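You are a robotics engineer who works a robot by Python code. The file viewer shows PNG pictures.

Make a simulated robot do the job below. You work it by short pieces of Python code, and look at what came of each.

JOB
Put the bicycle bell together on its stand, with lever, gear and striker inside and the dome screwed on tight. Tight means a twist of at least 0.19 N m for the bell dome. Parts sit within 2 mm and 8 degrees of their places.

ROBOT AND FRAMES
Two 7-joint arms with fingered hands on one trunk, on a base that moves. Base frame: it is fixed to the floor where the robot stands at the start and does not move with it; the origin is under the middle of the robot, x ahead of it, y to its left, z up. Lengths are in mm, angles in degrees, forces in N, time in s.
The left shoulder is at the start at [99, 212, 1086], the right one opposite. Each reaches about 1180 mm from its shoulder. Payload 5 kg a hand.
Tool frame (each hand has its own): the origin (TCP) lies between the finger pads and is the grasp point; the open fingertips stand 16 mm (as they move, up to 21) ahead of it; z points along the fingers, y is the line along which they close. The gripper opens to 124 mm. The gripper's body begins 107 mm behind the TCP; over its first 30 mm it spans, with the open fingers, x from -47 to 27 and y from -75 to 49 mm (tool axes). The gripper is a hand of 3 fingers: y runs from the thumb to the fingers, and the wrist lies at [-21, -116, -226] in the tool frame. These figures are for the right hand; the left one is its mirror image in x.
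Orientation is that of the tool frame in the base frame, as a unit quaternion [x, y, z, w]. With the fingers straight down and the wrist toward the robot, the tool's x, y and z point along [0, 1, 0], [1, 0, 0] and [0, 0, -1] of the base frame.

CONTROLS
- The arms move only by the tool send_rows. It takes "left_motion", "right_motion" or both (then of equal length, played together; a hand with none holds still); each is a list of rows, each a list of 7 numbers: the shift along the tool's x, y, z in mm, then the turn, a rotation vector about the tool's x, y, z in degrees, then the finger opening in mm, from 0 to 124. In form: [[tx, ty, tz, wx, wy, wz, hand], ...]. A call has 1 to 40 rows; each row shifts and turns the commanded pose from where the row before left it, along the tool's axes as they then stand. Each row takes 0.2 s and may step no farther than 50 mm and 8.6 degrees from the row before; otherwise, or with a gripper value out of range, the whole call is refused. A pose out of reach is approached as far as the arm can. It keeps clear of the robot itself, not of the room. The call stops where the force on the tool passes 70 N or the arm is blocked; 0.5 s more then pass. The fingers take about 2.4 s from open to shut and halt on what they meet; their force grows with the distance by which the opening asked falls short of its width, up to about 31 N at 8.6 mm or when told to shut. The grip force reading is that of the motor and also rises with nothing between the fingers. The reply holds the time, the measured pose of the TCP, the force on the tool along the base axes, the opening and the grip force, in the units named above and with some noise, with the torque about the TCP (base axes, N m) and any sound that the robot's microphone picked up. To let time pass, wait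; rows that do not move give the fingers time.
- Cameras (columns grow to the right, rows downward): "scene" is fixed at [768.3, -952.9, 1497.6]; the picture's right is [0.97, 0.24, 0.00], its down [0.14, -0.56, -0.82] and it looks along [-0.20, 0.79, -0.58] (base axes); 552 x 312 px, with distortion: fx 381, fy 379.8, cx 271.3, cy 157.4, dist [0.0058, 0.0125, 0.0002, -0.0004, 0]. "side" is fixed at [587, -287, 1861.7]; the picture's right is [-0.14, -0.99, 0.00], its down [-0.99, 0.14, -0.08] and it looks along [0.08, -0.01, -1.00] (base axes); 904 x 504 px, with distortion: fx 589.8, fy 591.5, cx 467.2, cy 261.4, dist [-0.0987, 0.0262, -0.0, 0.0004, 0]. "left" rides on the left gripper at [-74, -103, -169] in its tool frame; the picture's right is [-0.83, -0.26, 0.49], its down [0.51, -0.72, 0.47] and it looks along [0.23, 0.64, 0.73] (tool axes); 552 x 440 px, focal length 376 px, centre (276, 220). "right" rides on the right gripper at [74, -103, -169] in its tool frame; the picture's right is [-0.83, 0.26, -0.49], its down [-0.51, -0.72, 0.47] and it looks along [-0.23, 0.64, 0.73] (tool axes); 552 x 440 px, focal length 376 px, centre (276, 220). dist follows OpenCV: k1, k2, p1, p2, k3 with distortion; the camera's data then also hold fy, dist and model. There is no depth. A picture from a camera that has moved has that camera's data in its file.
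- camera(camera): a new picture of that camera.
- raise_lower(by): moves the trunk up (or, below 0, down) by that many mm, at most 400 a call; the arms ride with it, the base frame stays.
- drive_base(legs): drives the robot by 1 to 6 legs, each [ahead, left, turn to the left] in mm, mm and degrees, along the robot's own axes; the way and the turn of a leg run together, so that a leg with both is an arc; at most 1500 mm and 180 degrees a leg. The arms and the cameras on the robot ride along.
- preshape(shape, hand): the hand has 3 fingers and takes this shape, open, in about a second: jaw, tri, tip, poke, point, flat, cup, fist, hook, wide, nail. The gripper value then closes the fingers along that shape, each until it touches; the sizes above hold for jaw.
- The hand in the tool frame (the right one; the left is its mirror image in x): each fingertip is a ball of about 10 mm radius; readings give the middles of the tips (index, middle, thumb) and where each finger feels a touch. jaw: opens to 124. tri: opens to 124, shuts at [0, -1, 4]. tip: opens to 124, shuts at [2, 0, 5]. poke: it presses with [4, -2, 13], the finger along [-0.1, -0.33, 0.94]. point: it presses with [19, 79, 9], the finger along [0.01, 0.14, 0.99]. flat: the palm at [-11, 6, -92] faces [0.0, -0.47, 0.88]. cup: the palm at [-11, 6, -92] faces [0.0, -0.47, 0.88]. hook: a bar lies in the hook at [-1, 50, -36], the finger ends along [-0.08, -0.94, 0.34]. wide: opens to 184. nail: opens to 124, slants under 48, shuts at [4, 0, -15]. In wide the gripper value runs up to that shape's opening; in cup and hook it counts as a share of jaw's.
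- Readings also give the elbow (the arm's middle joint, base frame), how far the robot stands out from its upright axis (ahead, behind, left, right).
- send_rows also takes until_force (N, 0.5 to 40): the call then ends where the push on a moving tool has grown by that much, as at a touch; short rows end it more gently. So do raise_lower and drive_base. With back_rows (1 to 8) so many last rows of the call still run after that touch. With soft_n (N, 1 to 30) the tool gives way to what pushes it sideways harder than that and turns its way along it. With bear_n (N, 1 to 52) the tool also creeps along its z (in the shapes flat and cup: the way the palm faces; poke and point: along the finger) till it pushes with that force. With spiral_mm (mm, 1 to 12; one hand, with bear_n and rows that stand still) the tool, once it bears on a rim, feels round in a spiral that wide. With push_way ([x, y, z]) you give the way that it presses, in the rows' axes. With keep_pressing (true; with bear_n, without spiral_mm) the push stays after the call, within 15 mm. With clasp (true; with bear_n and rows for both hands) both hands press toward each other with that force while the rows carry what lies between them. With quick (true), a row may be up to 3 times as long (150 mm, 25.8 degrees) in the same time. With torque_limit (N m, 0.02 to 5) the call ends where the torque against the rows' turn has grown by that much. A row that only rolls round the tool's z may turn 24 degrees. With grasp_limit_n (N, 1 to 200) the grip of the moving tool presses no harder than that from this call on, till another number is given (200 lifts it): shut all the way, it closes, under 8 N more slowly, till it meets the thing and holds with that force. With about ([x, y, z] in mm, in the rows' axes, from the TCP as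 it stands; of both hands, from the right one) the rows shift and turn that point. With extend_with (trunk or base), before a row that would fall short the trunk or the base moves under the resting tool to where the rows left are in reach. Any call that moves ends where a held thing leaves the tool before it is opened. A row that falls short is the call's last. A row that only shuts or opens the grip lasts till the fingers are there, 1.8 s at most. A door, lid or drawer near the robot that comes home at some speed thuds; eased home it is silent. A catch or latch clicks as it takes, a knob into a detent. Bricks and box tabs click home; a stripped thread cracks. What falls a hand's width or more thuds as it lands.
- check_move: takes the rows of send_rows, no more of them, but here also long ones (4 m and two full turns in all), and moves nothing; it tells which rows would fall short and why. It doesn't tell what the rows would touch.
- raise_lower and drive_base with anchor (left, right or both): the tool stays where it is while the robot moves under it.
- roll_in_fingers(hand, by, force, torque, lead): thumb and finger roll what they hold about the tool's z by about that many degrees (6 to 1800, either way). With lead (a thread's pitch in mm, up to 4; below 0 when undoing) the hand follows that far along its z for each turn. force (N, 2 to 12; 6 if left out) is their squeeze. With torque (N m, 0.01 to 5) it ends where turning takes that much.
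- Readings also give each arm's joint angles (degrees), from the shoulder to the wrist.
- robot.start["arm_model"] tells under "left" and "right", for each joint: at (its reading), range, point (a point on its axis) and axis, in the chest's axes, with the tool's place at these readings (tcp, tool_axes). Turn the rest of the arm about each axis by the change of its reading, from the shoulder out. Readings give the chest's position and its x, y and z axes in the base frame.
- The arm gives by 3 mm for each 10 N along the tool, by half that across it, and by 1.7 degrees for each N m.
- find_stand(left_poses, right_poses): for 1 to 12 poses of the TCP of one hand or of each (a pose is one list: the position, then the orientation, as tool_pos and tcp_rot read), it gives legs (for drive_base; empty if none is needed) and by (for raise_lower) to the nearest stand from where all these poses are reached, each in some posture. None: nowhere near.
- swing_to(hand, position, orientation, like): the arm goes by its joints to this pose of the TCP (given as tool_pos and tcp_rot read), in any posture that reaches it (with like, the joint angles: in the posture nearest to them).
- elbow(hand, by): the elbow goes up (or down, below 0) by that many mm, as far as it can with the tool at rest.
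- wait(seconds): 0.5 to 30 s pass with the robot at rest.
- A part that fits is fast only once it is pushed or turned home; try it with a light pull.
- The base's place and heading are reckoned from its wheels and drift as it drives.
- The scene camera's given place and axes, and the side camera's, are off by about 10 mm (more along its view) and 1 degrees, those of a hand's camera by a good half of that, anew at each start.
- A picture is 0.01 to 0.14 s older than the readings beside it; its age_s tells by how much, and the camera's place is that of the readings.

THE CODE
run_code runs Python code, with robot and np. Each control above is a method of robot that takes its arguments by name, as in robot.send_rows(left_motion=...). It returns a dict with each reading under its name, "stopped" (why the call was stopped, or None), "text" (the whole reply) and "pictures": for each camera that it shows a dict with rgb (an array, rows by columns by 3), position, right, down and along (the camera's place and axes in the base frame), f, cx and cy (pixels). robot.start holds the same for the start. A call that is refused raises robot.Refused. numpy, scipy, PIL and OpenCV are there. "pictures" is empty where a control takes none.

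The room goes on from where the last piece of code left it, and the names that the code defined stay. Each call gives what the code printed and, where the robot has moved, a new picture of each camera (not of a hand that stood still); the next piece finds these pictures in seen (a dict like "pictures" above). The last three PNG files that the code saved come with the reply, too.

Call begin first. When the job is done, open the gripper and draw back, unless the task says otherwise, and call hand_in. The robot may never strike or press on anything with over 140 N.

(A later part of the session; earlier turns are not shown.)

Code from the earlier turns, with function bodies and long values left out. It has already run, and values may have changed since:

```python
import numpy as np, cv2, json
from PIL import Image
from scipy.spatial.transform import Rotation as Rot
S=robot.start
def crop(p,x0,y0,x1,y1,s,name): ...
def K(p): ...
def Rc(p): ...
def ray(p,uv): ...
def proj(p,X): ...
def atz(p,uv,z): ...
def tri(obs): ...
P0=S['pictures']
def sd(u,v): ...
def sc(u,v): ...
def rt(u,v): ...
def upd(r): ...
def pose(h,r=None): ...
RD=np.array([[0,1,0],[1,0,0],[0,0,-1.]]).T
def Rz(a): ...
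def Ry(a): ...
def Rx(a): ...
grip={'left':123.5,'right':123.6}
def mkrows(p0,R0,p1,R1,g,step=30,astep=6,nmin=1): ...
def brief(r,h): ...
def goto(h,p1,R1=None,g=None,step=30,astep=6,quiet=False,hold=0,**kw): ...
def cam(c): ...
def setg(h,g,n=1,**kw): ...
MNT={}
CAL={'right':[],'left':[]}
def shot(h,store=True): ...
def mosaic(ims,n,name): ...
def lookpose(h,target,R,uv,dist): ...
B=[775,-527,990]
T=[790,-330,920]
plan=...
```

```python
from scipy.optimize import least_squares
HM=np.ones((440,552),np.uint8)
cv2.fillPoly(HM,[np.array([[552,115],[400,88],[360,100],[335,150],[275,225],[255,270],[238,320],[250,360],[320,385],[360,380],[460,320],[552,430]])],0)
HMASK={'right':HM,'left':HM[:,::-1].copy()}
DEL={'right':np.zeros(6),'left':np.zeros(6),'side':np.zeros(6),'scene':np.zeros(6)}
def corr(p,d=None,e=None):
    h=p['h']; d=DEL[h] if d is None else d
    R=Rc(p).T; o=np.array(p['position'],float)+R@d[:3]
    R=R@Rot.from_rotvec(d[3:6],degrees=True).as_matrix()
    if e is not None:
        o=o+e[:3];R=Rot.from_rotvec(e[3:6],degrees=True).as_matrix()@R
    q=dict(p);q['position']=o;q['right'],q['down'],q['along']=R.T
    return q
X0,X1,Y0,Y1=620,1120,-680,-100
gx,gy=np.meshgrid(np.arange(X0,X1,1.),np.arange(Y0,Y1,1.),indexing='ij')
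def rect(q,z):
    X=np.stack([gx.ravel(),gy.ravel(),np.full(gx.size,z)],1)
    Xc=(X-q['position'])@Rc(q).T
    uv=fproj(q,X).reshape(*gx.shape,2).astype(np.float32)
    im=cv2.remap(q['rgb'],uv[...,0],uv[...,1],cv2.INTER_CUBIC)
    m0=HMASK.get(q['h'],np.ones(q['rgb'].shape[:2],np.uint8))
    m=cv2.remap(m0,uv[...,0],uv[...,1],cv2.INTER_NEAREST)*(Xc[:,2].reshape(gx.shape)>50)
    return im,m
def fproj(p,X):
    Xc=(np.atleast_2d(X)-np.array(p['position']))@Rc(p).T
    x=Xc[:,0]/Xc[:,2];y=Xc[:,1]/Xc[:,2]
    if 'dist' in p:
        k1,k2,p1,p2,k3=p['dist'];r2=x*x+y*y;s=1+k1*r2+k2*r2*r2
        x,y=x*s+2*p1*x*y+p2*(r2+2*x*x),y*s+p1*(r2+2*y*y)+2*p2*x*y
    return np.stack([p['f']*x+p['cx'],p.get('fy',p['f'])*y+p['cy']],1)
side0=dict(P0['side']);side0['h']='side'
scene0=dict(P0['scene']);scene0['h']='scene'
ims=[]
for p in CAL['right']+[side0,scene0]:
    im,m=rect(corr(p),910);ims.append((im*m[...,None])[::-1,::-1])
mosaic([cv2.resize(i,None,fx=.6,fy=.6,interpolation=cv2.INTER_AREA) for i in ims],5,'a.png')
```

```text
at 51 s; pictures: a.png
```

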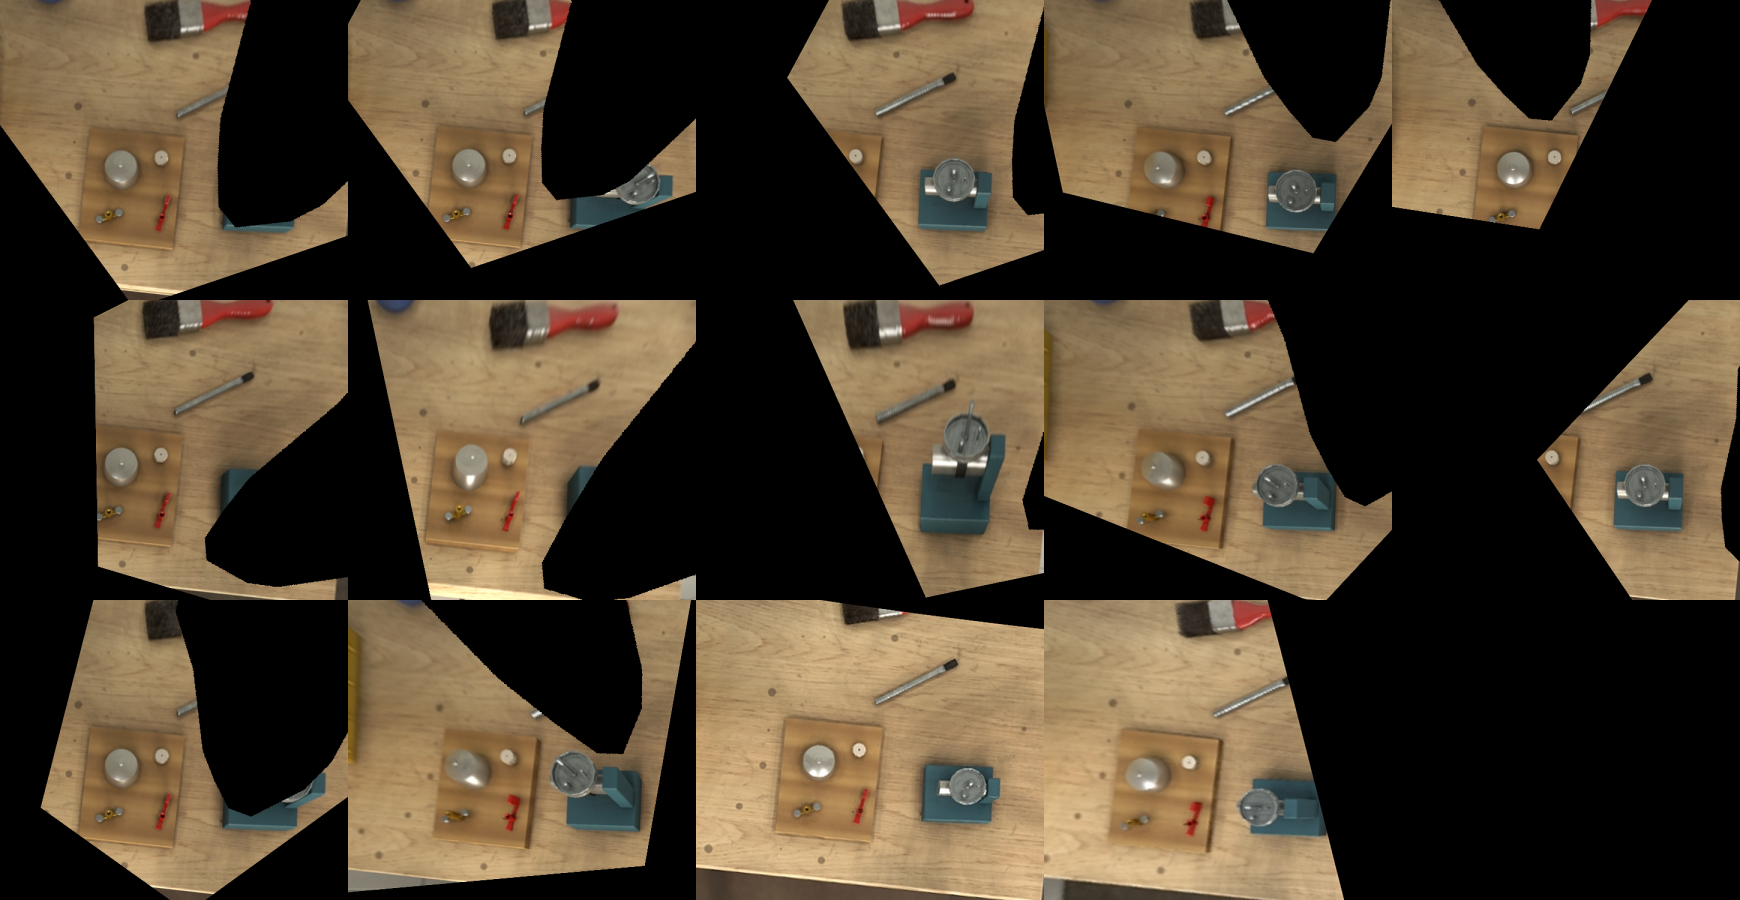

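```python
def prep(q,z):
    im,m=rect(q,z)
    hsv=cv2.cvtColor(im,cv2.COLOR_RGB2HSV).astype(int)
    wood=((hsv[...,0]>=12)&(hsv[...,0]<=23)&(hsv[...,1]>50)&(hsv[...,1]<150)&(hsv[...,2]>65)).astype(np.uint8)
    wood=cv2.morphologyEx(wood,cv2.MORPH_CLOSE,np.ones((5,5),np.uint8))
    m=m*wood
    m[(gx>690)&(gx<925)&(gy>-425)&(gy<-215)]=0
    m[gx<672-(gy+100)*(-0.1)*0+np.interp(gy,[-680,-100],[-45,10])]=0
    m[gy<-640+(gx-620)*(-0.0)]=0
    g=np.log(cv2.cvtColor(im,cv2.COLOR_RGB2GRAY).astype(np.float32)+10)
    mf=m.astype(np.float32)
    hp=cv2.GaussianBlur(g*mf,(0,0),0.9)/(cv2.GaussianBlur(mf,(0,0),0.9)+1e-3)-cv2.GaussianBlur(g*mf,(0,0),5)/(cv2.GaussianBlur(mf,(0,0),5)+1e-3)
    return hp*mf,m
def matchall(qs,z,sr,pairs=None,hw=20,th=0.6):
    pr=[prep(q,z) for q in qs];M=[]
    for a in range(len(qs)):
        for b in range(a+1,len(qs)):
            if pairs and not pairs(a,b): continue
            A,ma=pr[a];Bq,mb=pr[b]
            for i in range(hw+sr,gx.shape[0]-hw-sr,30):
                for j in range(hw+sr,gx.shape[1]-hw-sr,30):
                    if ma[i-hw:i+hw,j-hw:j+hw].mean()<.97 or mb[i-hw:i+hw,j-hw:j+hw].mean()<.97: continue
                    c=cv2.matchTemplate(Bq[i-hw-sr:i+hw+sr,j-hw-sr:j+hw+sr],A[i-hw:i+hw,j-hw:j+hw],cv2.TM_CCOEFF_NORMED)
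                    u,v=np.unravel_index(c.argmax(),c.shape)
                    if c[u,v]<th or min(u,v)==0 or max(u,v)==2*sr: continue
                    w=c[u-1:u+2,v-1:v+2];g_=np.array([w[2,1]-w[0,1],w[1,2]-w[1,0]])/2
                    H=np.array([[w[2,1]+w[0,1]-2*w[1,1],(w[2,2]+w[0,0]-w[0,2]-w[2,0])/4],[0,w[1,2]+w[1,0]-2*w[1,1]]]);H[1,0]=H[0,1]
                    if np.linalg.eigvalsh(-H).min()<0.01: continue
                    dd=-np.linalg.solve(H,g_)
                    if abs(dd).max()>1: continue
                    Xa=[X0+i-.5,Y0+j-.5,z];Xb=[X0+i-.5+u-sr+dd[0],Y0+j-.5+v-sr+dd[1],z]
                    na=(np.array(Xa)-qs[a]['position'])@Rc(qs[a]).T;nb=(np.array(Xb)-qs[b]['position'])@Rc(qs[b]).T
                    M.append([a,b,*(na/na[2]),*(nb/nb[2])])
    return np.array(M)
def solveBA(ps,M,z0,sp=0.4,sa=0.06,extra=None):
    names=['right','left','side','scene'];n=len(ps)
    a=M[:,0].astype(int);b=M[:,1].astype(int)
    def unpack(x):
        D={k:x[6*i:6*i+6] for i,k in enumerate(names)};E=x[25:].reshape(n,6)
        return D,x[24],E
    def res(x):
        D,z,E=unpack(x)
        qs=[corr(p,D[p['h']],E[i]) for i,p in enumerate(ps)]
        O=np.array([q['position'] for q in qs]);R=np.array([Rc(q).T for q in qs])
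        va=np.einsum('nij,nj->ni',R[a],M[:,2:5]);vb=np.einsum('nij,nj->ni',R[b],M[:,5:8])
        Xa=O[a]+va*((z-O[a][:,2])/va[:,2])[:,None];Xb=O[b]+vb*((z-O[b][:,2])/vb[:,2])[:,None]
        r=((Xa-Xb)[:,:2]/0.6).ravel()
        r=np.sign(r)*np.sqrt(np.log1p(r*r))
        pri=[D['right']/[5,5,5,.6,.6,.6],D['left']/[5,5,5,.6,.6,.6],D['side']/[10,10,20,1,1,1],D['scene']/[10,10,20,1,1,1],(E/[sp,sp,sp,sa,sa,sa]).ravel()]
        return np.concatenate([r]+pri)
    x=np.concatenate([DEL[k] for k in names]+[[z0],np.zeros(6*n)])
    s=least_squares(res,x,max_nfev=40)
    D,z,E=unpack(s.x)
    cov=np.linalg.inv(s.jac.T@s.jac);sdv=np.sqrt(np.diag(cov))
    print('n',len(M),'med res',np.median(abs(s.fun[:2*len(M)]))*.6,'z',z,'+-',sdv[24])
    for i,k in enumerate(names): print(k,D[k],sdv[6*i:6*i+6])
    print('E rms',np.sqrt((E**2).mean(0)))
    return D,z,E
ps=CAL['right']+[side0,scene0];ZT=910.
E=np.zeros((len(ps),6))
for sr in (22,8,5):
    qs=[corr(p,e=E[i]) for i,p in enumerate(ps)]
    M=matchall(qs,ZT,sr)
    D,ZT,E=solveBA(ps,M,ZT);DEL.update(D)
print(np.bincount(M[:,:2].astype(int).ravel()))
print(E)
```

```text
n 1649 med res 0.10667630514777983 z 900.9011128052861 +- 0.5098347687466217
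right [ 1.93  3.3  -0.63  0.7   0.26  0.23] [0.49 0.4  0.65 0.04 0.04 0.04]
left [ 0. -0. -0.  0. -0. -0.] [5.  5.  5.  0.6 0.6 0.6]
side [ 3.76 -2.61  7.86 -0.56 -0.19  0.22] [1.77 1.7  1.6  0.11 0.11 0.08]
scene [ 7.84 -1.18 -8.65 -1.15 -0.08 -0.14] [0.85 0.8  1.31 0.07 0.08 0.07]
E rms [0.36 0.34 0.33 0.04 0.04 0.05]
n 2650 med res 0.0704361088987099 z 900.8157331793304 +- 0.5018714643456772
right [ 1.95  3.23 -0.48  0.69  0.25  0.24] [0.46 0.39 0.63 0.03 0.04 0.04]
left [ 0.  0. -0. -0.  0.  0.] [5.  5.  5.  0.6 0.6 0.6]
side [ 2.91 -3.56  8.12 -0.61 -0.15  0.22] [1.2  1.09 1.52 0.08 0.09 0.08]
scene [ 8.01 -0.81 -8.21 -1.14 -0.08 -0.14] [0.75 0.74 1.24 0.06 0.08 0.07]
E rms [0.39 0.37 0.35 0.05 0.03 0.05]
n 2878 med res 0.07164625017695456 z 900.8454353701381 +- 0.4958217992206102
right [ 1.98  3.29 -0.41  0.7   0.25  0.25] [0.45 0.38 0.62 0.03 0.04 0.04]
left [ 0. -0.  0. -0.  0. -0.] [5.  5.  5.  0.6 0.6 0.6]
side [ 2.97 -3.56  8.24 -0.61 -0.15  0.23] [1.13 1.06 1.5  0.08 0.08 0.08]
scene [ 8.07 -0.66 -8.23 -1.12 -0.08 -0.14] [0.74 0.73 1.22 0.06 0.07 0.07]
E rms [0.41 0.36 0.41 0.04 0.04 0.05]
[510 382 400 494 189 391 495 279 555 210 269 319 690 573]
[[ 0.49 -0.01  0.49 -0.01 -0.03  0.02]
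 [-0.43 -0.21 -0.37 -0.03 -0.    0.03]
 [ 0.15  0.1  -0.21 -0.01  0.02  0.06]
 [ 0.82  0.03 -0.56 -0.1   0.04  0.05]
 [-0.21  0.13  0.52  0.05 -0.   -0.04]
 [-0.55 -0.49  0.42 -0.02  0.07 -0.05]
 [ 0.33  0.41  0.88  0.03 -0.03 -0.06]
 [ 0.08  0.89 -0.36  0.03 -0.07  0.12]
 [-0.31 -0.61 -0.26  0.08 -0.03 -0.05]
 [ 0.33  0.09 -0.12  0.01 -0.06  0.04]
 [-0.72 -0.38 -0.44 -0.03  0.03 -0.07]
 [ 0.02  0.06  0.01 -0.06  0.02 -0.05]
 [ 0.01 -0.01 -0.    0.    0.   -0.  ]
 [ 0.01  0.    0.   -0.   -0.    0.  ]]
at 51 s; pictures: none, as the robot has not moved
```

```python
for i,p in enumerate(ps): p['E']=E[i]
def Q(p): return corr(p,e=p.get('E'))
def zoom(p,X,half=40,size=440,marks=None,grid=False):
    # virtual upright camera aimed at X, +-half mm
    q=Q(p);o=q['position'];X=np.array(X,float);a=X-o;dist=np.linalg.norm(a);a/=dist
    up=np.array([0,0,1.]) if abs(a[2])<.97 else np.array([1.,0,0])
    rr=np.cross(a,up);rr/=np.linalg.norm(rr);dn=np.cross(a,rr)
    f=size/2/half*dist
    v={'position':o,'right':rr,'down':dn,'along':a,'f':f,'cx':size/2-.5,'cy':size/2-.5}
    uu,vv=np.meshgrid(np.arange(size),np.arange(size))
    d=a+((uu.ravel()-v['cx'])/f)[:,None]*rr+((vv.ravel()-v['cy'])/f)[:,None]*dn
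    uv=fproj(q,o+d*100).reshape(size,size,2).astype(np.float32)
    im=cv2.remap(q['rgb'],uv[...,0],uv[...,1],cv2.INTER_LANCZOS4)
    v['rgb']=im.copy();v['raw']=im
    if marks is not None: draw(v,marks)
    return v
def draw(v,marks,col=(0,255,0)):
    for m in marks:
        m=np.atleast_2d(np.array(m,float));uv=fproj(v,m)
        if len(m)==1: cv2.drawMarker(v['rgb'],tuple(np.round(uv[0]).astype(int).tolist()),col,cv2.MARKER_CROSS,9,1)
        else: cv2.polylines(v['rgb'],[np.round(uv*8).astype(np.int32)],False,col,1,cv2.LINE_AA,3)
def circ(c,r,n=48,R=np.eye(3)):
    t=np.linspace(0,2*np.pi,n+1);return np.array(c)+np.stack([r*np.cos(t),r*np.sin(t),0*t],1)@R.T
ZB=[zoom(CAL['right'][i],[772,-522,982],36,560) for i in (2,3,7,8,9,11)]
mosaic([v['rgb'] for v in ZB],3,'a.png')
ZL=[zoom(CAL['right'][i],[750,-370,912],40,560) for i in (1,5,6,8,10,11)]
mosaic([v['rgb'] for v in ZL],3,'b.png')
```

```text
at 51 s; pictures: a.png, b.png
```

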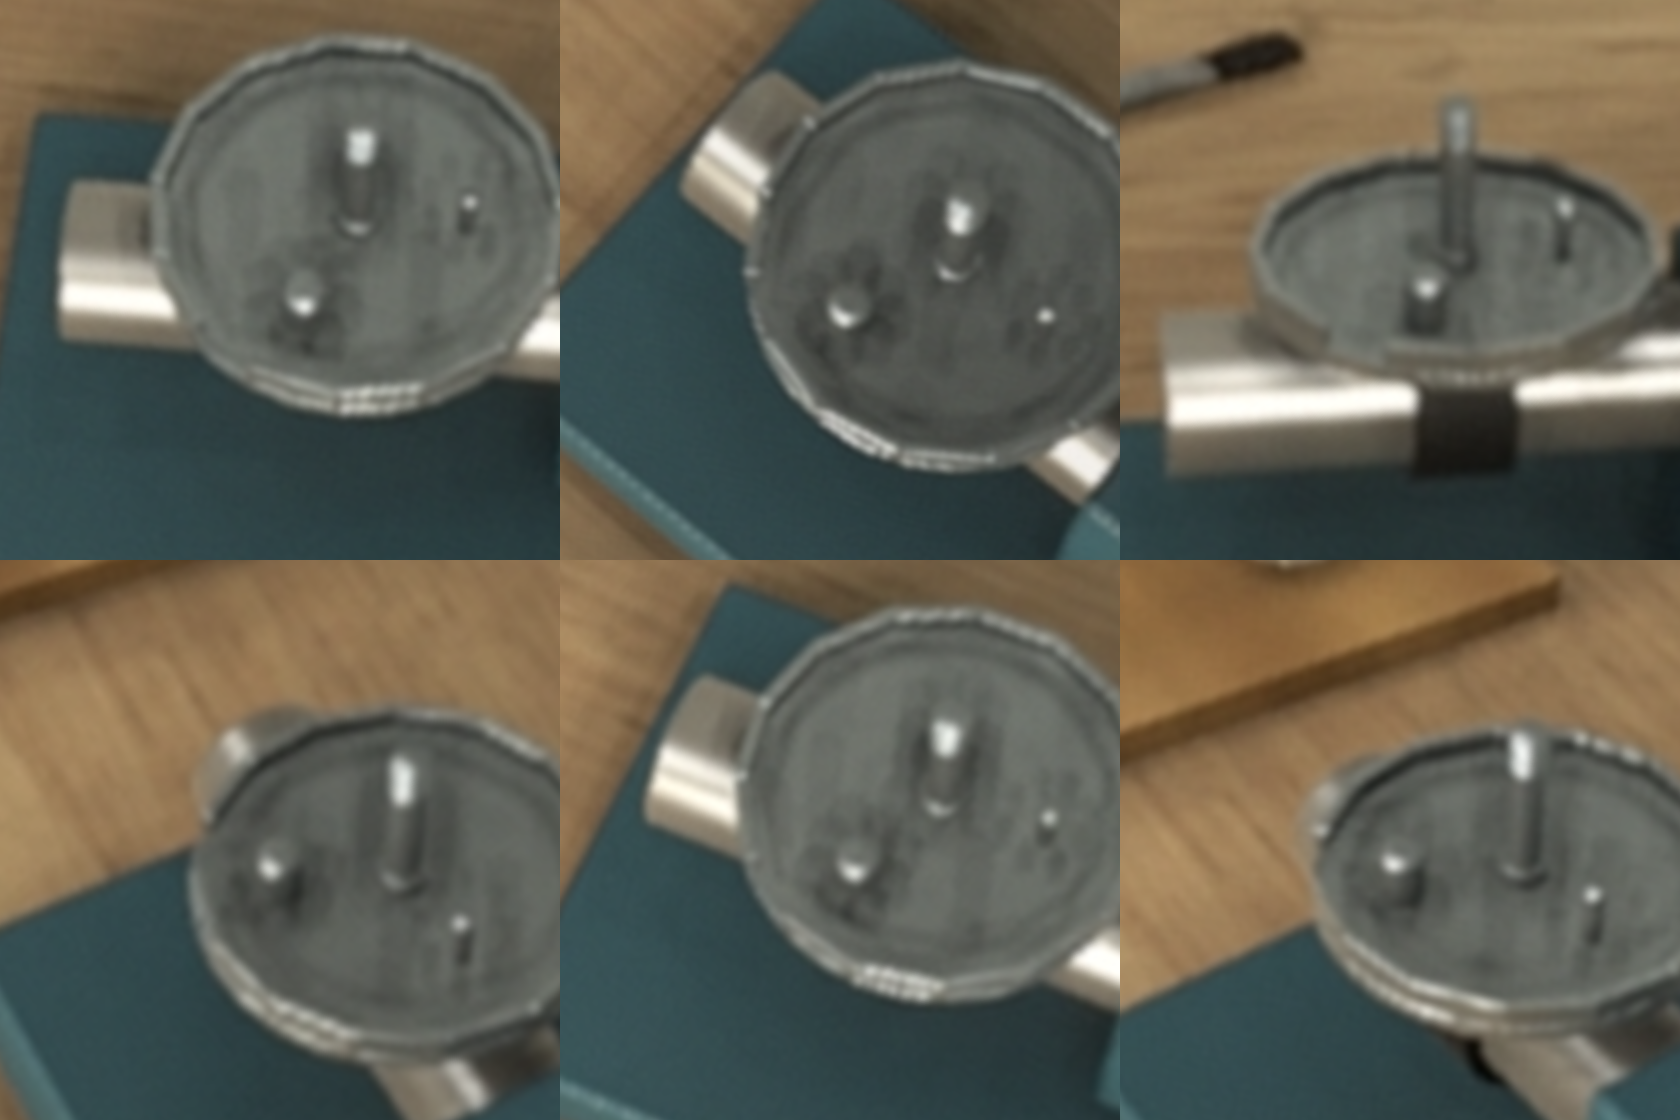

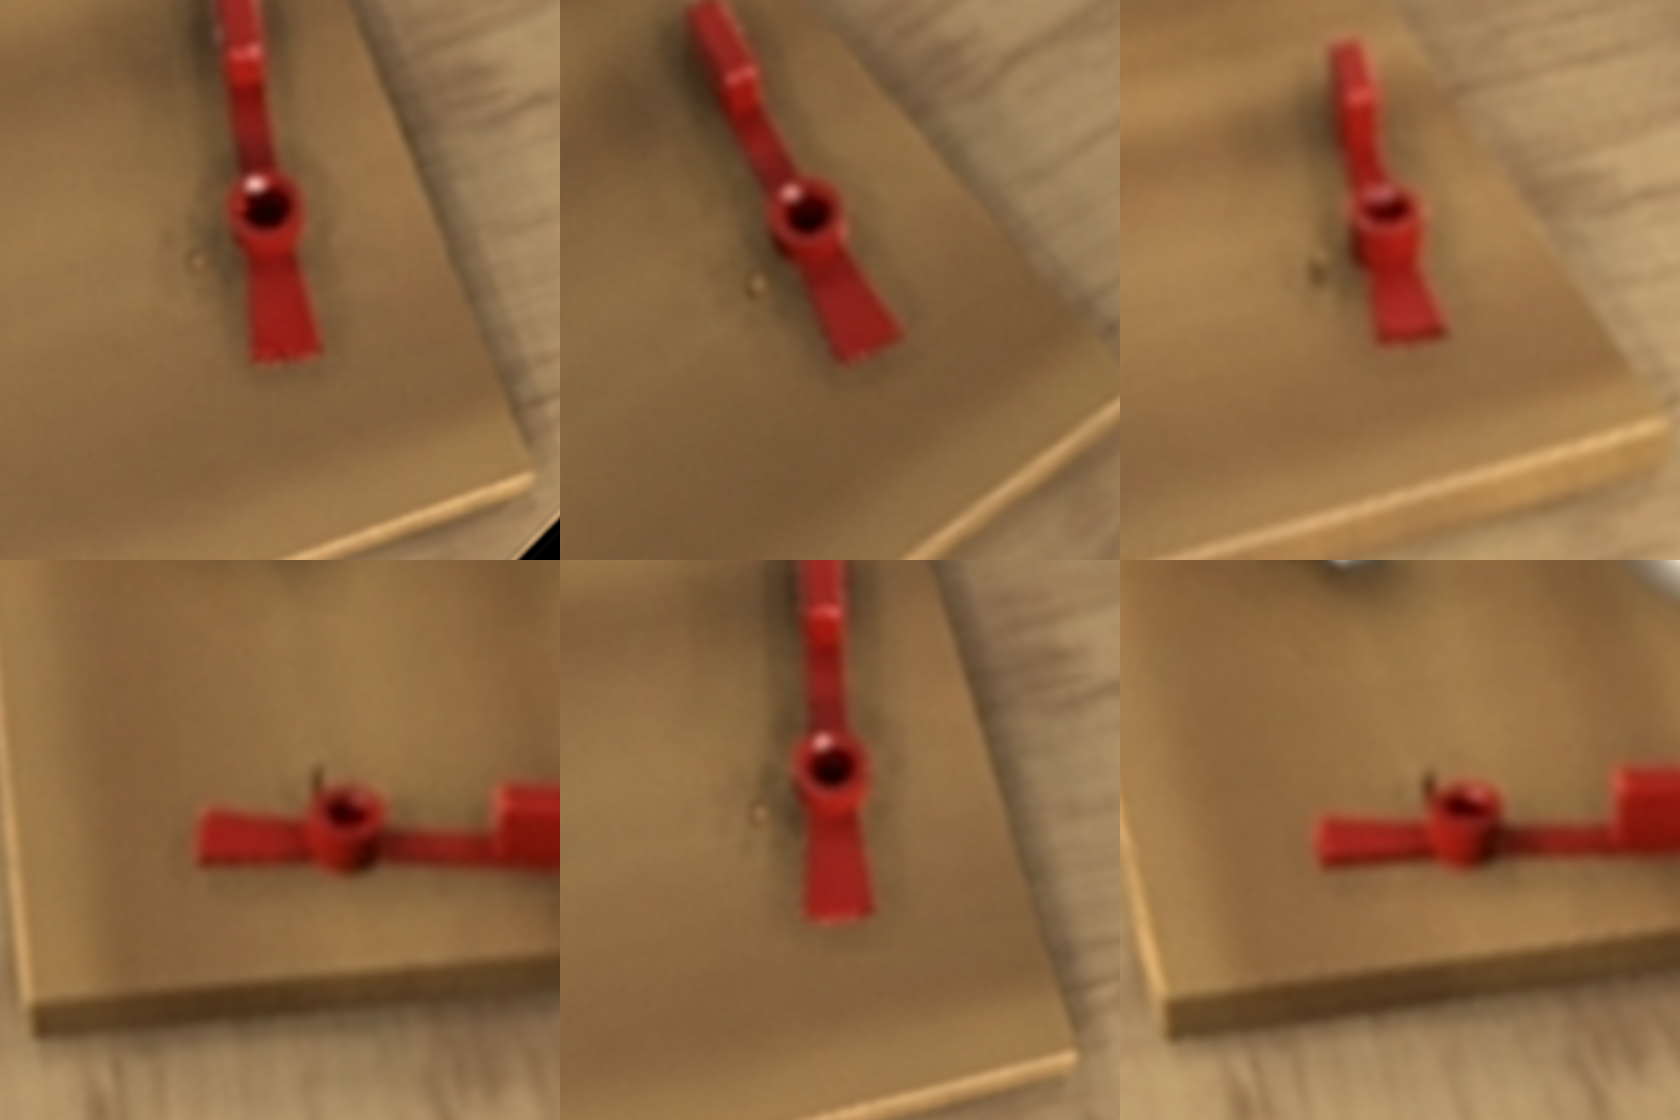

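```python
def mz(Z,i,u,v,n=3,size=560): return (Z[i],(u-(i%n)*size,v-(i//n)*size))
def T3(Z,L,n=3,size=560):
    obs=[]
    for u,v in L:
        i=int(u//size)+n*int(v//size);obs.append(mz(Z,i,u,v,n,size))
    X,e=tri(obs);return X,np.round(e,2)
print('post top',T3(ZB,[(362,128),(964,198),(1458,100),(403,755),(947,718),(1526,733)]))
print('post foot',T3(ZB,[(357,217),(957,260),(1459,262),(402,875),(941,795),(1524,868)]))
print('lpin top',T3(ZB,[(304,288),(851,298),(1427,278),(278,858),(858,856),(1401,857)]))
print('gpin top',T3(ZB,[(470,198),(1047,313),(1565,203),(462,920),(1050,815),(1594,890)]))
print('gpin foot',T3(ZB,[(467,230),(1563,260),(463,962),(1045,843),(1592,940)]))
print('hub top',T3(ZL,[(265,205),(808,211),(1386,206),(347,808),(831,765),(1466,803)]))
print('peg',T3(ZL,[(197,262),(757,286),(1318,267),(318,779),(758,815),(1429,783)]))
print('rack c1',T3(ZL,[(251,361),(843,362),(1378,340),(205,810),(806,919),(1323,819)]))
print('rack c2',T3(ZL,[(323,355),(903,337),(1448,333),(197,861),(874,914),(1317,865)]))
print('pad near top',T3(ZL,[(245,52),(740,76),(1359,96),(501,792),(823,612),(1621,772)]))
print('tray corner',T3(ZL,[(533,477),(1663,422),(34,1002),(1075,1054),(1167,1000)]))
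ZG=[zoom(CAL['right'][i],[848,-368,914],24,420) for i in (1,4,6,8,9,11)]
ZS=[zoom(CAL['right'][i],[752,-284,918],30,420) for i in (1,4,6,8,10,11)]
ZD=[zoom(CAL['right'][i],[828,-303,922],36,420) for i in (1,4,6,8,10,11)]
mosaic([v['rgb'] for v in ZG],3,'a.png');mosaic([v['rgb'] for v in ZS],3,'b.png');mosaic([v['rgb'] for v in ZD],3,'c.png')
```

```text
post top (array([ 784.23, -531.48, 1000.6 ]), array([0.35, 0.28, 0.35, 0.45, 0.24, 0.71]))
post foot (array([ 784.83, -531.66,  976.73]), array([0.07, 0.04, 0.48, 0.07, 0.31, 0.3 ]))
lpin top (array([ 770.27, -525.12,  982.8 ]), array([0.23, 0.49, 0.22, 0.3 , 0.12, 0.58]))
gpin top (array([ 783.85, -546.2 ,  984.61]), array([0.06, 0.25, 0.17, 0.12, 0.08, 0.14]))
gpin foot (array([ 784.24, -546.36,  975.63]), array([0.08, 0.2 , 0.35, 0.31, 0.12]))
hub top (array([ 759.06, -372.28,  918.05]), array([0.14, 0.19, 0.27, 0.27, 0.23, 0.13]))
peg (array([ 757.4 , -360.4 ,  913.12]), array([0.2 , 0.37, 0.5 , 0.71, 0.18, 0.51]))
rack c1 (array([ 740.86, -361.46,  911.63]), array([0.35, 0.36, 0.41, 0.28, 0.18, 0.35]))
rack c2 (array([ 737.63, -370.79,  911.19]), array([0.17, 0.15, 0.34, 0.14, 0.45, 0.26]))
pad near top (array([ 779.7 , -378.69,  922.49]), array([0.31, 0.23, 0.53, 0.2 , 0.11, 0.57]))
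tray corner (array([ 709.96, -389.85,  908.67]), array([0.76, 0.27, 0.56, 0.28, 0.27]))
at 51 s; pictures: a.png, b.png, c.png
```

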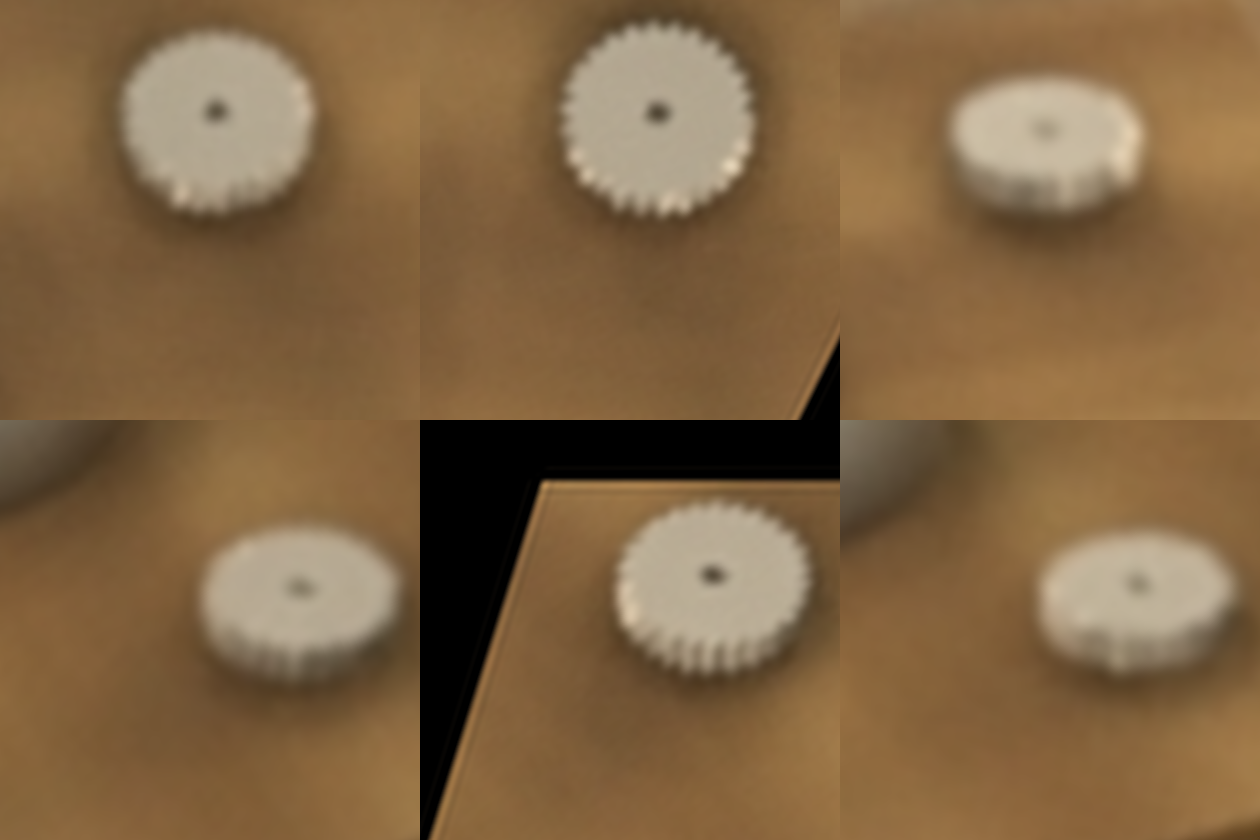

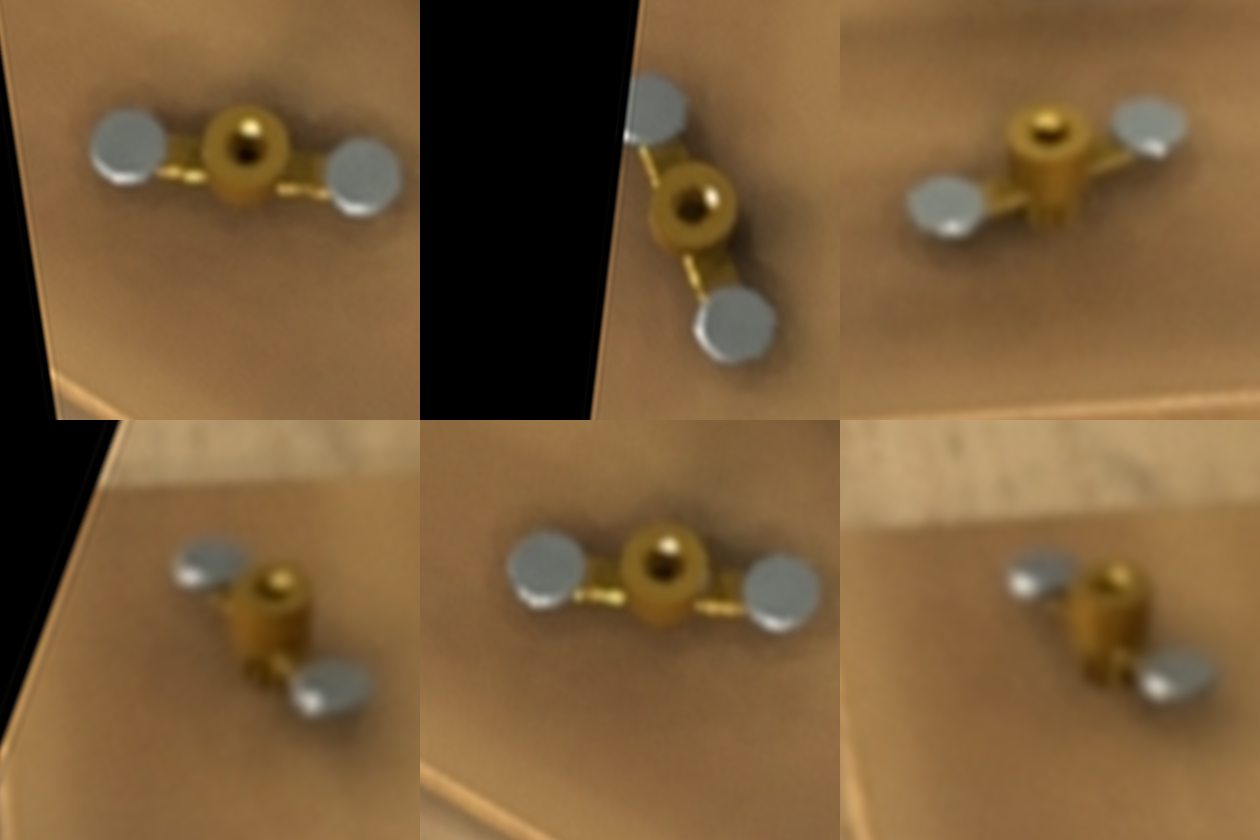

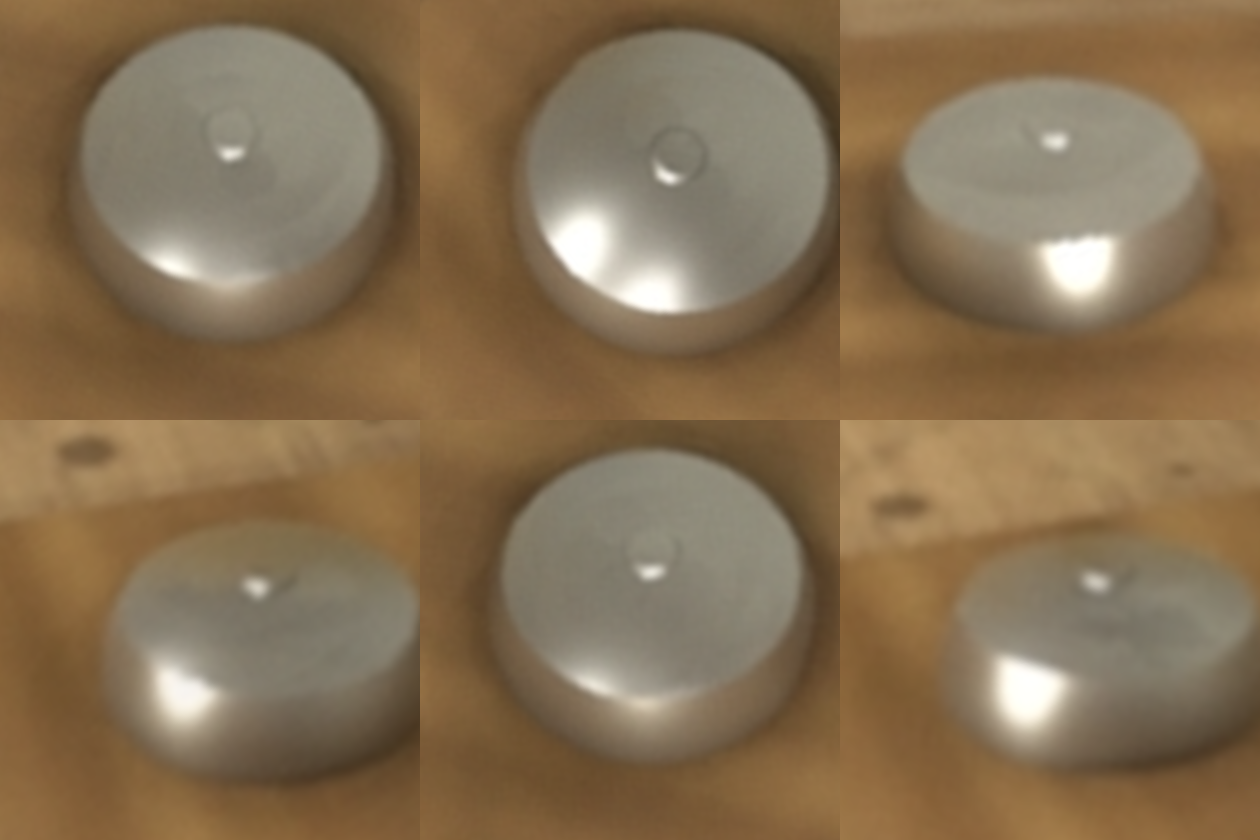

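```python
print('gear top',T3(ZG,[(216,111),(657,112),(1046,129),(300,587),(712,574),(1137,583)],3,420))
print('str top',T3(ZS,[(246,146),(694,203),(1049,131),(275,587),(664,562),(1113,583)],3,420))
print('str w1',T3(ZS,[(128,144),(945,203),(212,560),(547,566),(1045,573)],3,420))
print('str w2',T3(ZS,[(364,173),(736,322),(1149,123),(335,683),(782,589),(1180,671)],3,420))
print('str foot',T3(ZS,[(1050,212),(268,672),(1106,672)],3,420))
print('dome knob',T3(ZD,[(231,130),(680,153),(1051,126),(268,573),(653,550),(1106,570)],3,420))
print('notch a',atz(ZB[2],(1329-1120,330),980),atz(ZB[2],(1385-1120,345),980))
for i in (2,3,9):
    pass
def topview(p,c,z,half=40,s=7):
    q=Q(p);n=int(2*half*s);uu,vv=np.meshgrid(np.arange(n),np.arange(n))
    X=np.stack([c[0]+half-(vv.ravel()+.5)/s,c[1]+half-(uu.ravel()+.5)/s,np.full(n*n,z)],1)
    uv=fproj(q,X).reshape(n,n,2).astype(np.float32)
    im=cv2.remap(q['rgb'],uv[...,0],uv[...,1],cv2.INTER_LANCZOS4)
    H=1e6
    return {'rgb':im,'raw':im.copy(),'position':np.array([c[0],c[1],z+H]),'right':np.array([0,-1.,0]),'down':np.array([-1.,0,0]),'along':np.array([0,0,-1.]),'f':s*H,'cx':n/2-.5,'cy':n/2-.5}
C=np.array([784.7,-531.6])
vs=[topview(CAL['right'][i],C,979,40,7) for i in (2,3,7,8,9,11)]
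for v in vs: draw(v,[[*C,979],[770.3,-525.1,979],[784,-546.3,979],circ([*C,979],30)])
mosaic([v['rgb'] for v in vs],3,'a.png')
```

```text
gear top (array([ 858.02, -371.07,  918.48]), array([0.14, 0.22, 0.36, 0.09, 0.06, 0.14]))
str top (array([ 760.9 , -285.44,  925.16]), array([0.23, 0.11, 0.35, 0.31, 0.18, 0.05]))
str w1 (array([ 755.31, -269.33,  919.02]), array([0.1 , 0.13, 0.26, 0.2 , 0.33]))
str w2 (array([ 766.26, -301.52,  919.36]), array([0.17, 0.22, 0.46, 0.22, 0.09, 0.21]))
str foot (array([ 760.04, -285.61,  910.29]), array([0.32, 0.23, 0.22]))
dome knob (array([ 837.89, -305.31,  932.61]), array([0.18, 0.45, 0.18, 0.18, 0.15, 0.33]))
notch a [ 764.32 -511.85  980.  ] [ 759.73 -518.3   980.  ]
at 51 s; pictures: a.png
```

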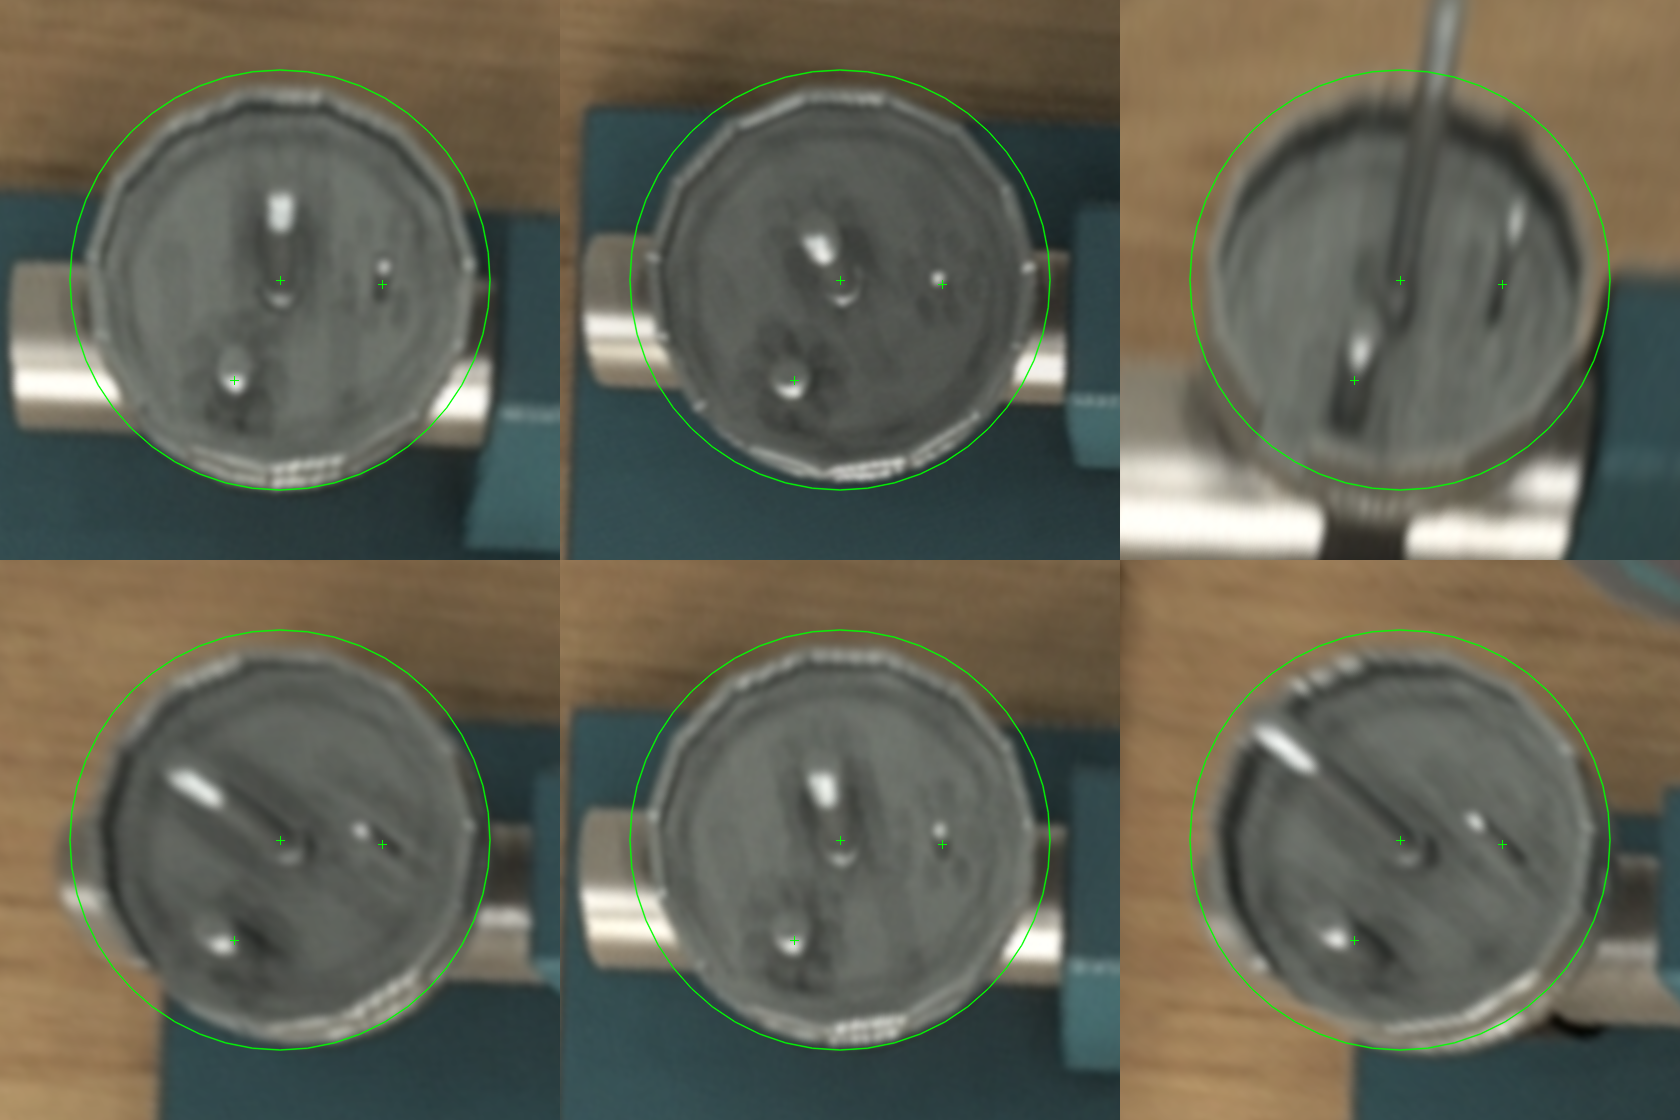

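```python
def handpts(h):
    P=[]
    for y,z,r in [(15,4,11),(-16,3,11),(28,-18,13),(-32,-18,15),(42,-45,15),(-50,-45,20),(35,-80,22),(-45,-90,28),(10,-110,32),(-25,-130,40),(-60,-170,45)]:
        P.append([0,y,z,r])
    P+=[[-21,-116,-226,62],[74,-103,-169,25],[45,-95,-175,15],[-15,20,-55,20]]
    P=np.array(P,float)
    if h=='left':P[:,0]*=-1
    return P
OBS=[([600,-660,800],[1400,800,901]),([705,-410,900],[900,-228,909]),([810,-333,900],[866,-277,934]),([745,-310,900],[776,-260,926]),([735,-388,900],[800,-355,923]),
     ([720,-590,900],[818,-470,925]),([765,-590,900],[800,-490,976]),([757,-560,900],[813,-503,985]),([782,-535,900],[788,-528,1001]),([830,-110,900],[1130,110,1030])]
def clear(h,p,R):
    P=handpts(h);W=np.array(p)+P[:,:3]@R.T;best=(1e9,)
    for k,(lo,hi) in enumerate(OBS):
        d=np.linalg.norm(np.maximum(0,np.maximum(np.array(lo)-W,W-np.array(hi))),axis=1)-P[:,3]
        if d.min()<best[0]:best=(round(float(d.min()),1),k,int(d.argmin()))
    return best
def chk(h,poses):
    p0,R0=pose(h);rows=[]
    for p,R in poses:
        rows+=mkrows(p0,R0,np.array(p,float),R,grip[h],200,30);p0,R0=np.array(p,float),R
    return robot.check_move(**{h+'_motion':rows})['text']
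Bc=[775,-524,980]
cands=[(Bc,Rz(0)@Rx(-40)@RD,(160,230),150),(Bc,Rz(-10)@Rx(-25)@Ry(20)@RD,(160,230),165),([762,-372,913],Rz(0)@Rx(-40)@RD,(120,230),165),([762,-372,913],Rz(-30)@Rx(-50)@RD,(120,230),160)]
for t,R,uv,d in cands:
    p=lookpose('right',t,R,uv,d);print(p,clear('right',p,R),p+R@MNT['right'][0],p+R@[-21,-116,-226])
    print(chk('right',[([720,-520,1080],RD),(p,R)]))
print(chk('right',[([786,-381,1000],RD),([786,-381,930],Rz(-107)@RD)]))
print(chk('right',[([754,-501,1050],RD),([754,-501,1000],Rz(-145)@RD)]))
print(chk('right',[([786,-381,1000],RD),([786,-381,930],Rz(73)@RD)]))
```

```text
[ 800.31 -607.11  997.86] (16.3, 6, 1) [ 697.41 -442.75 1079.39] [ 684.31 -477.93 1184.49]
every row is in reach
right fingertips at the last pose, as now bent (base frame): [[816.0, -607.0, 993.0], [797.0, -579.0, 1051.0], [785.0, -608.0, 997.0]]
[ 768.03 -605.5   983.48] (8.8, 6, 1) [ 755.17 -452.7  1127.47] [ 752.   -513.84 1220.78]
every row is in reach
right fingertips at the last pose, as now bent (base frame): [[781.0, -608.0, 974.0], [786.0, -596.0, 1040.0], [753.0, -601.0, 987.0]]
[ 786.65 -455.15  951.92] (15.8, 5, 0) [ 683.75 -290.8  1033.45] [ 670.65 -325.97 1138.55]
every row is in reach
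right fingertips at the last pose, as now bent (base frame): [[802.0, -455.0, 947.0], [783.0, -427.0, 1005.0], [771.0, -456.0, 950.0]]
[ 746.31 -453.22  962.6 ] (16.6, 6, 0) [ 745.2  -249.34 1014.35] [ 725.66 -256.98 1123.96]
every row is in reach
right fingertips at the last pose, as now bent (base frame): [[759.0, -461.0, 958.0], [761.0, -420.0, 1010.0], [732.0, -446.0, 961.0]]
every row is in reach
right fingertips at the last pose, as now bent (base frame): [[785.0, -395.0, 926.0], [775.0, -372.0, 988.0], [791.0, -365.0, 928.0]]
every row is in reach
right fingertips at the last pose, as now bent (base frame): [[744.0, -511.0, 996.0], [750.0, -487.0, 1058.0], [768.0, -491.0, 998.0]]
every row is in reach
right fingertips at the last pose, as now bent (base frame): [[788.0, -365.0, 926.0], [797.0, -388.0, 988.0], [782.0, -396.0, 928.0]]
at 51 s; pictures: scene, side
```

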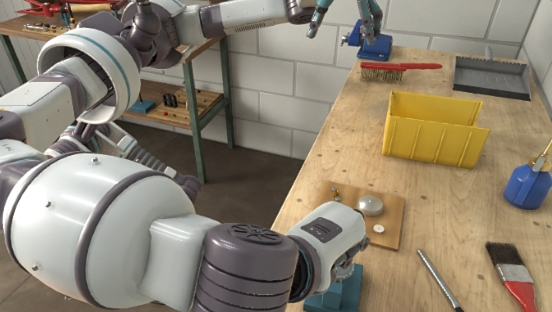

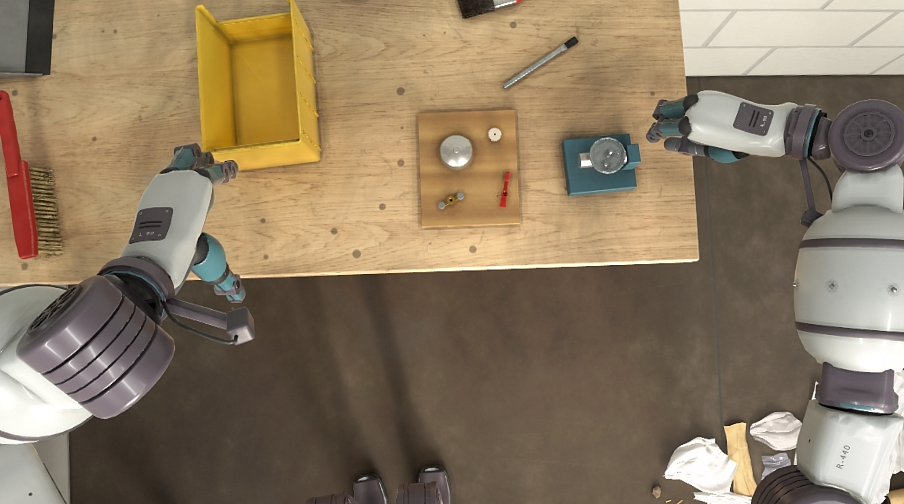

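```python
def via(h,p,R,zs=1060,**kw):
    p0,R0=pose(h);p=np.array(p,float)
    if p0[2]<zs-5:
        r=goto(h,[p0[0],p0[1],zs],R0,quiet=True,step=20)
        if r['stopped']: brief(r,h);return r
    r=goto(h,[p[0],p[1],max(zs,p[2])],R,quiet=True)
    if r['stopped'] or p[2]>=zs: brief(r,h);return r
    return goto(h,p,R,step=15,**kw)
NEW=[]
for t,R,uv,d in [(Bc,Rz(0)@Rx(-40)@RD,(150,230),155),([762,-372,913],Rz(0)@Rx(-40)@RD,(110,240),170),([762,-372,913],Rz(-30)@Rx(-50)@RD,(110,230),165)]:
    p=lookpose('right',t,R,uv,d);print(p,clear('right',p,R))
    r=via('right',p,R,until_force=6)
    if r['stopped']: break
    NEW.append(shot('right'))
mosaic([zoom(NEW[0],[780,-528,980],36,800)['rgb']],1,'a.png')
mosaic([zoom(p,[765,-372,913],36,800)['rgb'] for p in NEW[1:]],2,'b.png')
```

```text
[ 799.37 -606.3  1003.94] (20.5, 6, 1)
right t 58.8 pos [ 797.8 -606.8 1003.4] z [-0.01 -0.64 -0.77] yaw -0.0 F [-0.1, 0.1, 0.4] T [0.0, -0.03, 0.02] w 9.9 gf 0.0 stop None
[ 789.18 -452.03  958.19] (22.8, 5, 0)
right t 66.7 pos [ 790.1 -450.1  956.8] z [ 0.01 -0.64 -0.77] yaw 0.1 F [-0.9, 0.4, 0.5] T [0.03, 0.02, 0.01] w 9.9 gf 0.1 stop None
[ 746.54 -451.67  968.59] (18.0, 6, 0)
right t 74.9 pos [ 746.7 -449.9  970.3] z [-0.38 -0.67 -0.64] yaw -30.1 F [1.4, -0.6, -0.7] T [-0.01, -0.01, 0.01] w 9.9 gf 0.2 stop None
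at 75 s; pictures: scene, right, side, a.png, b.png
```

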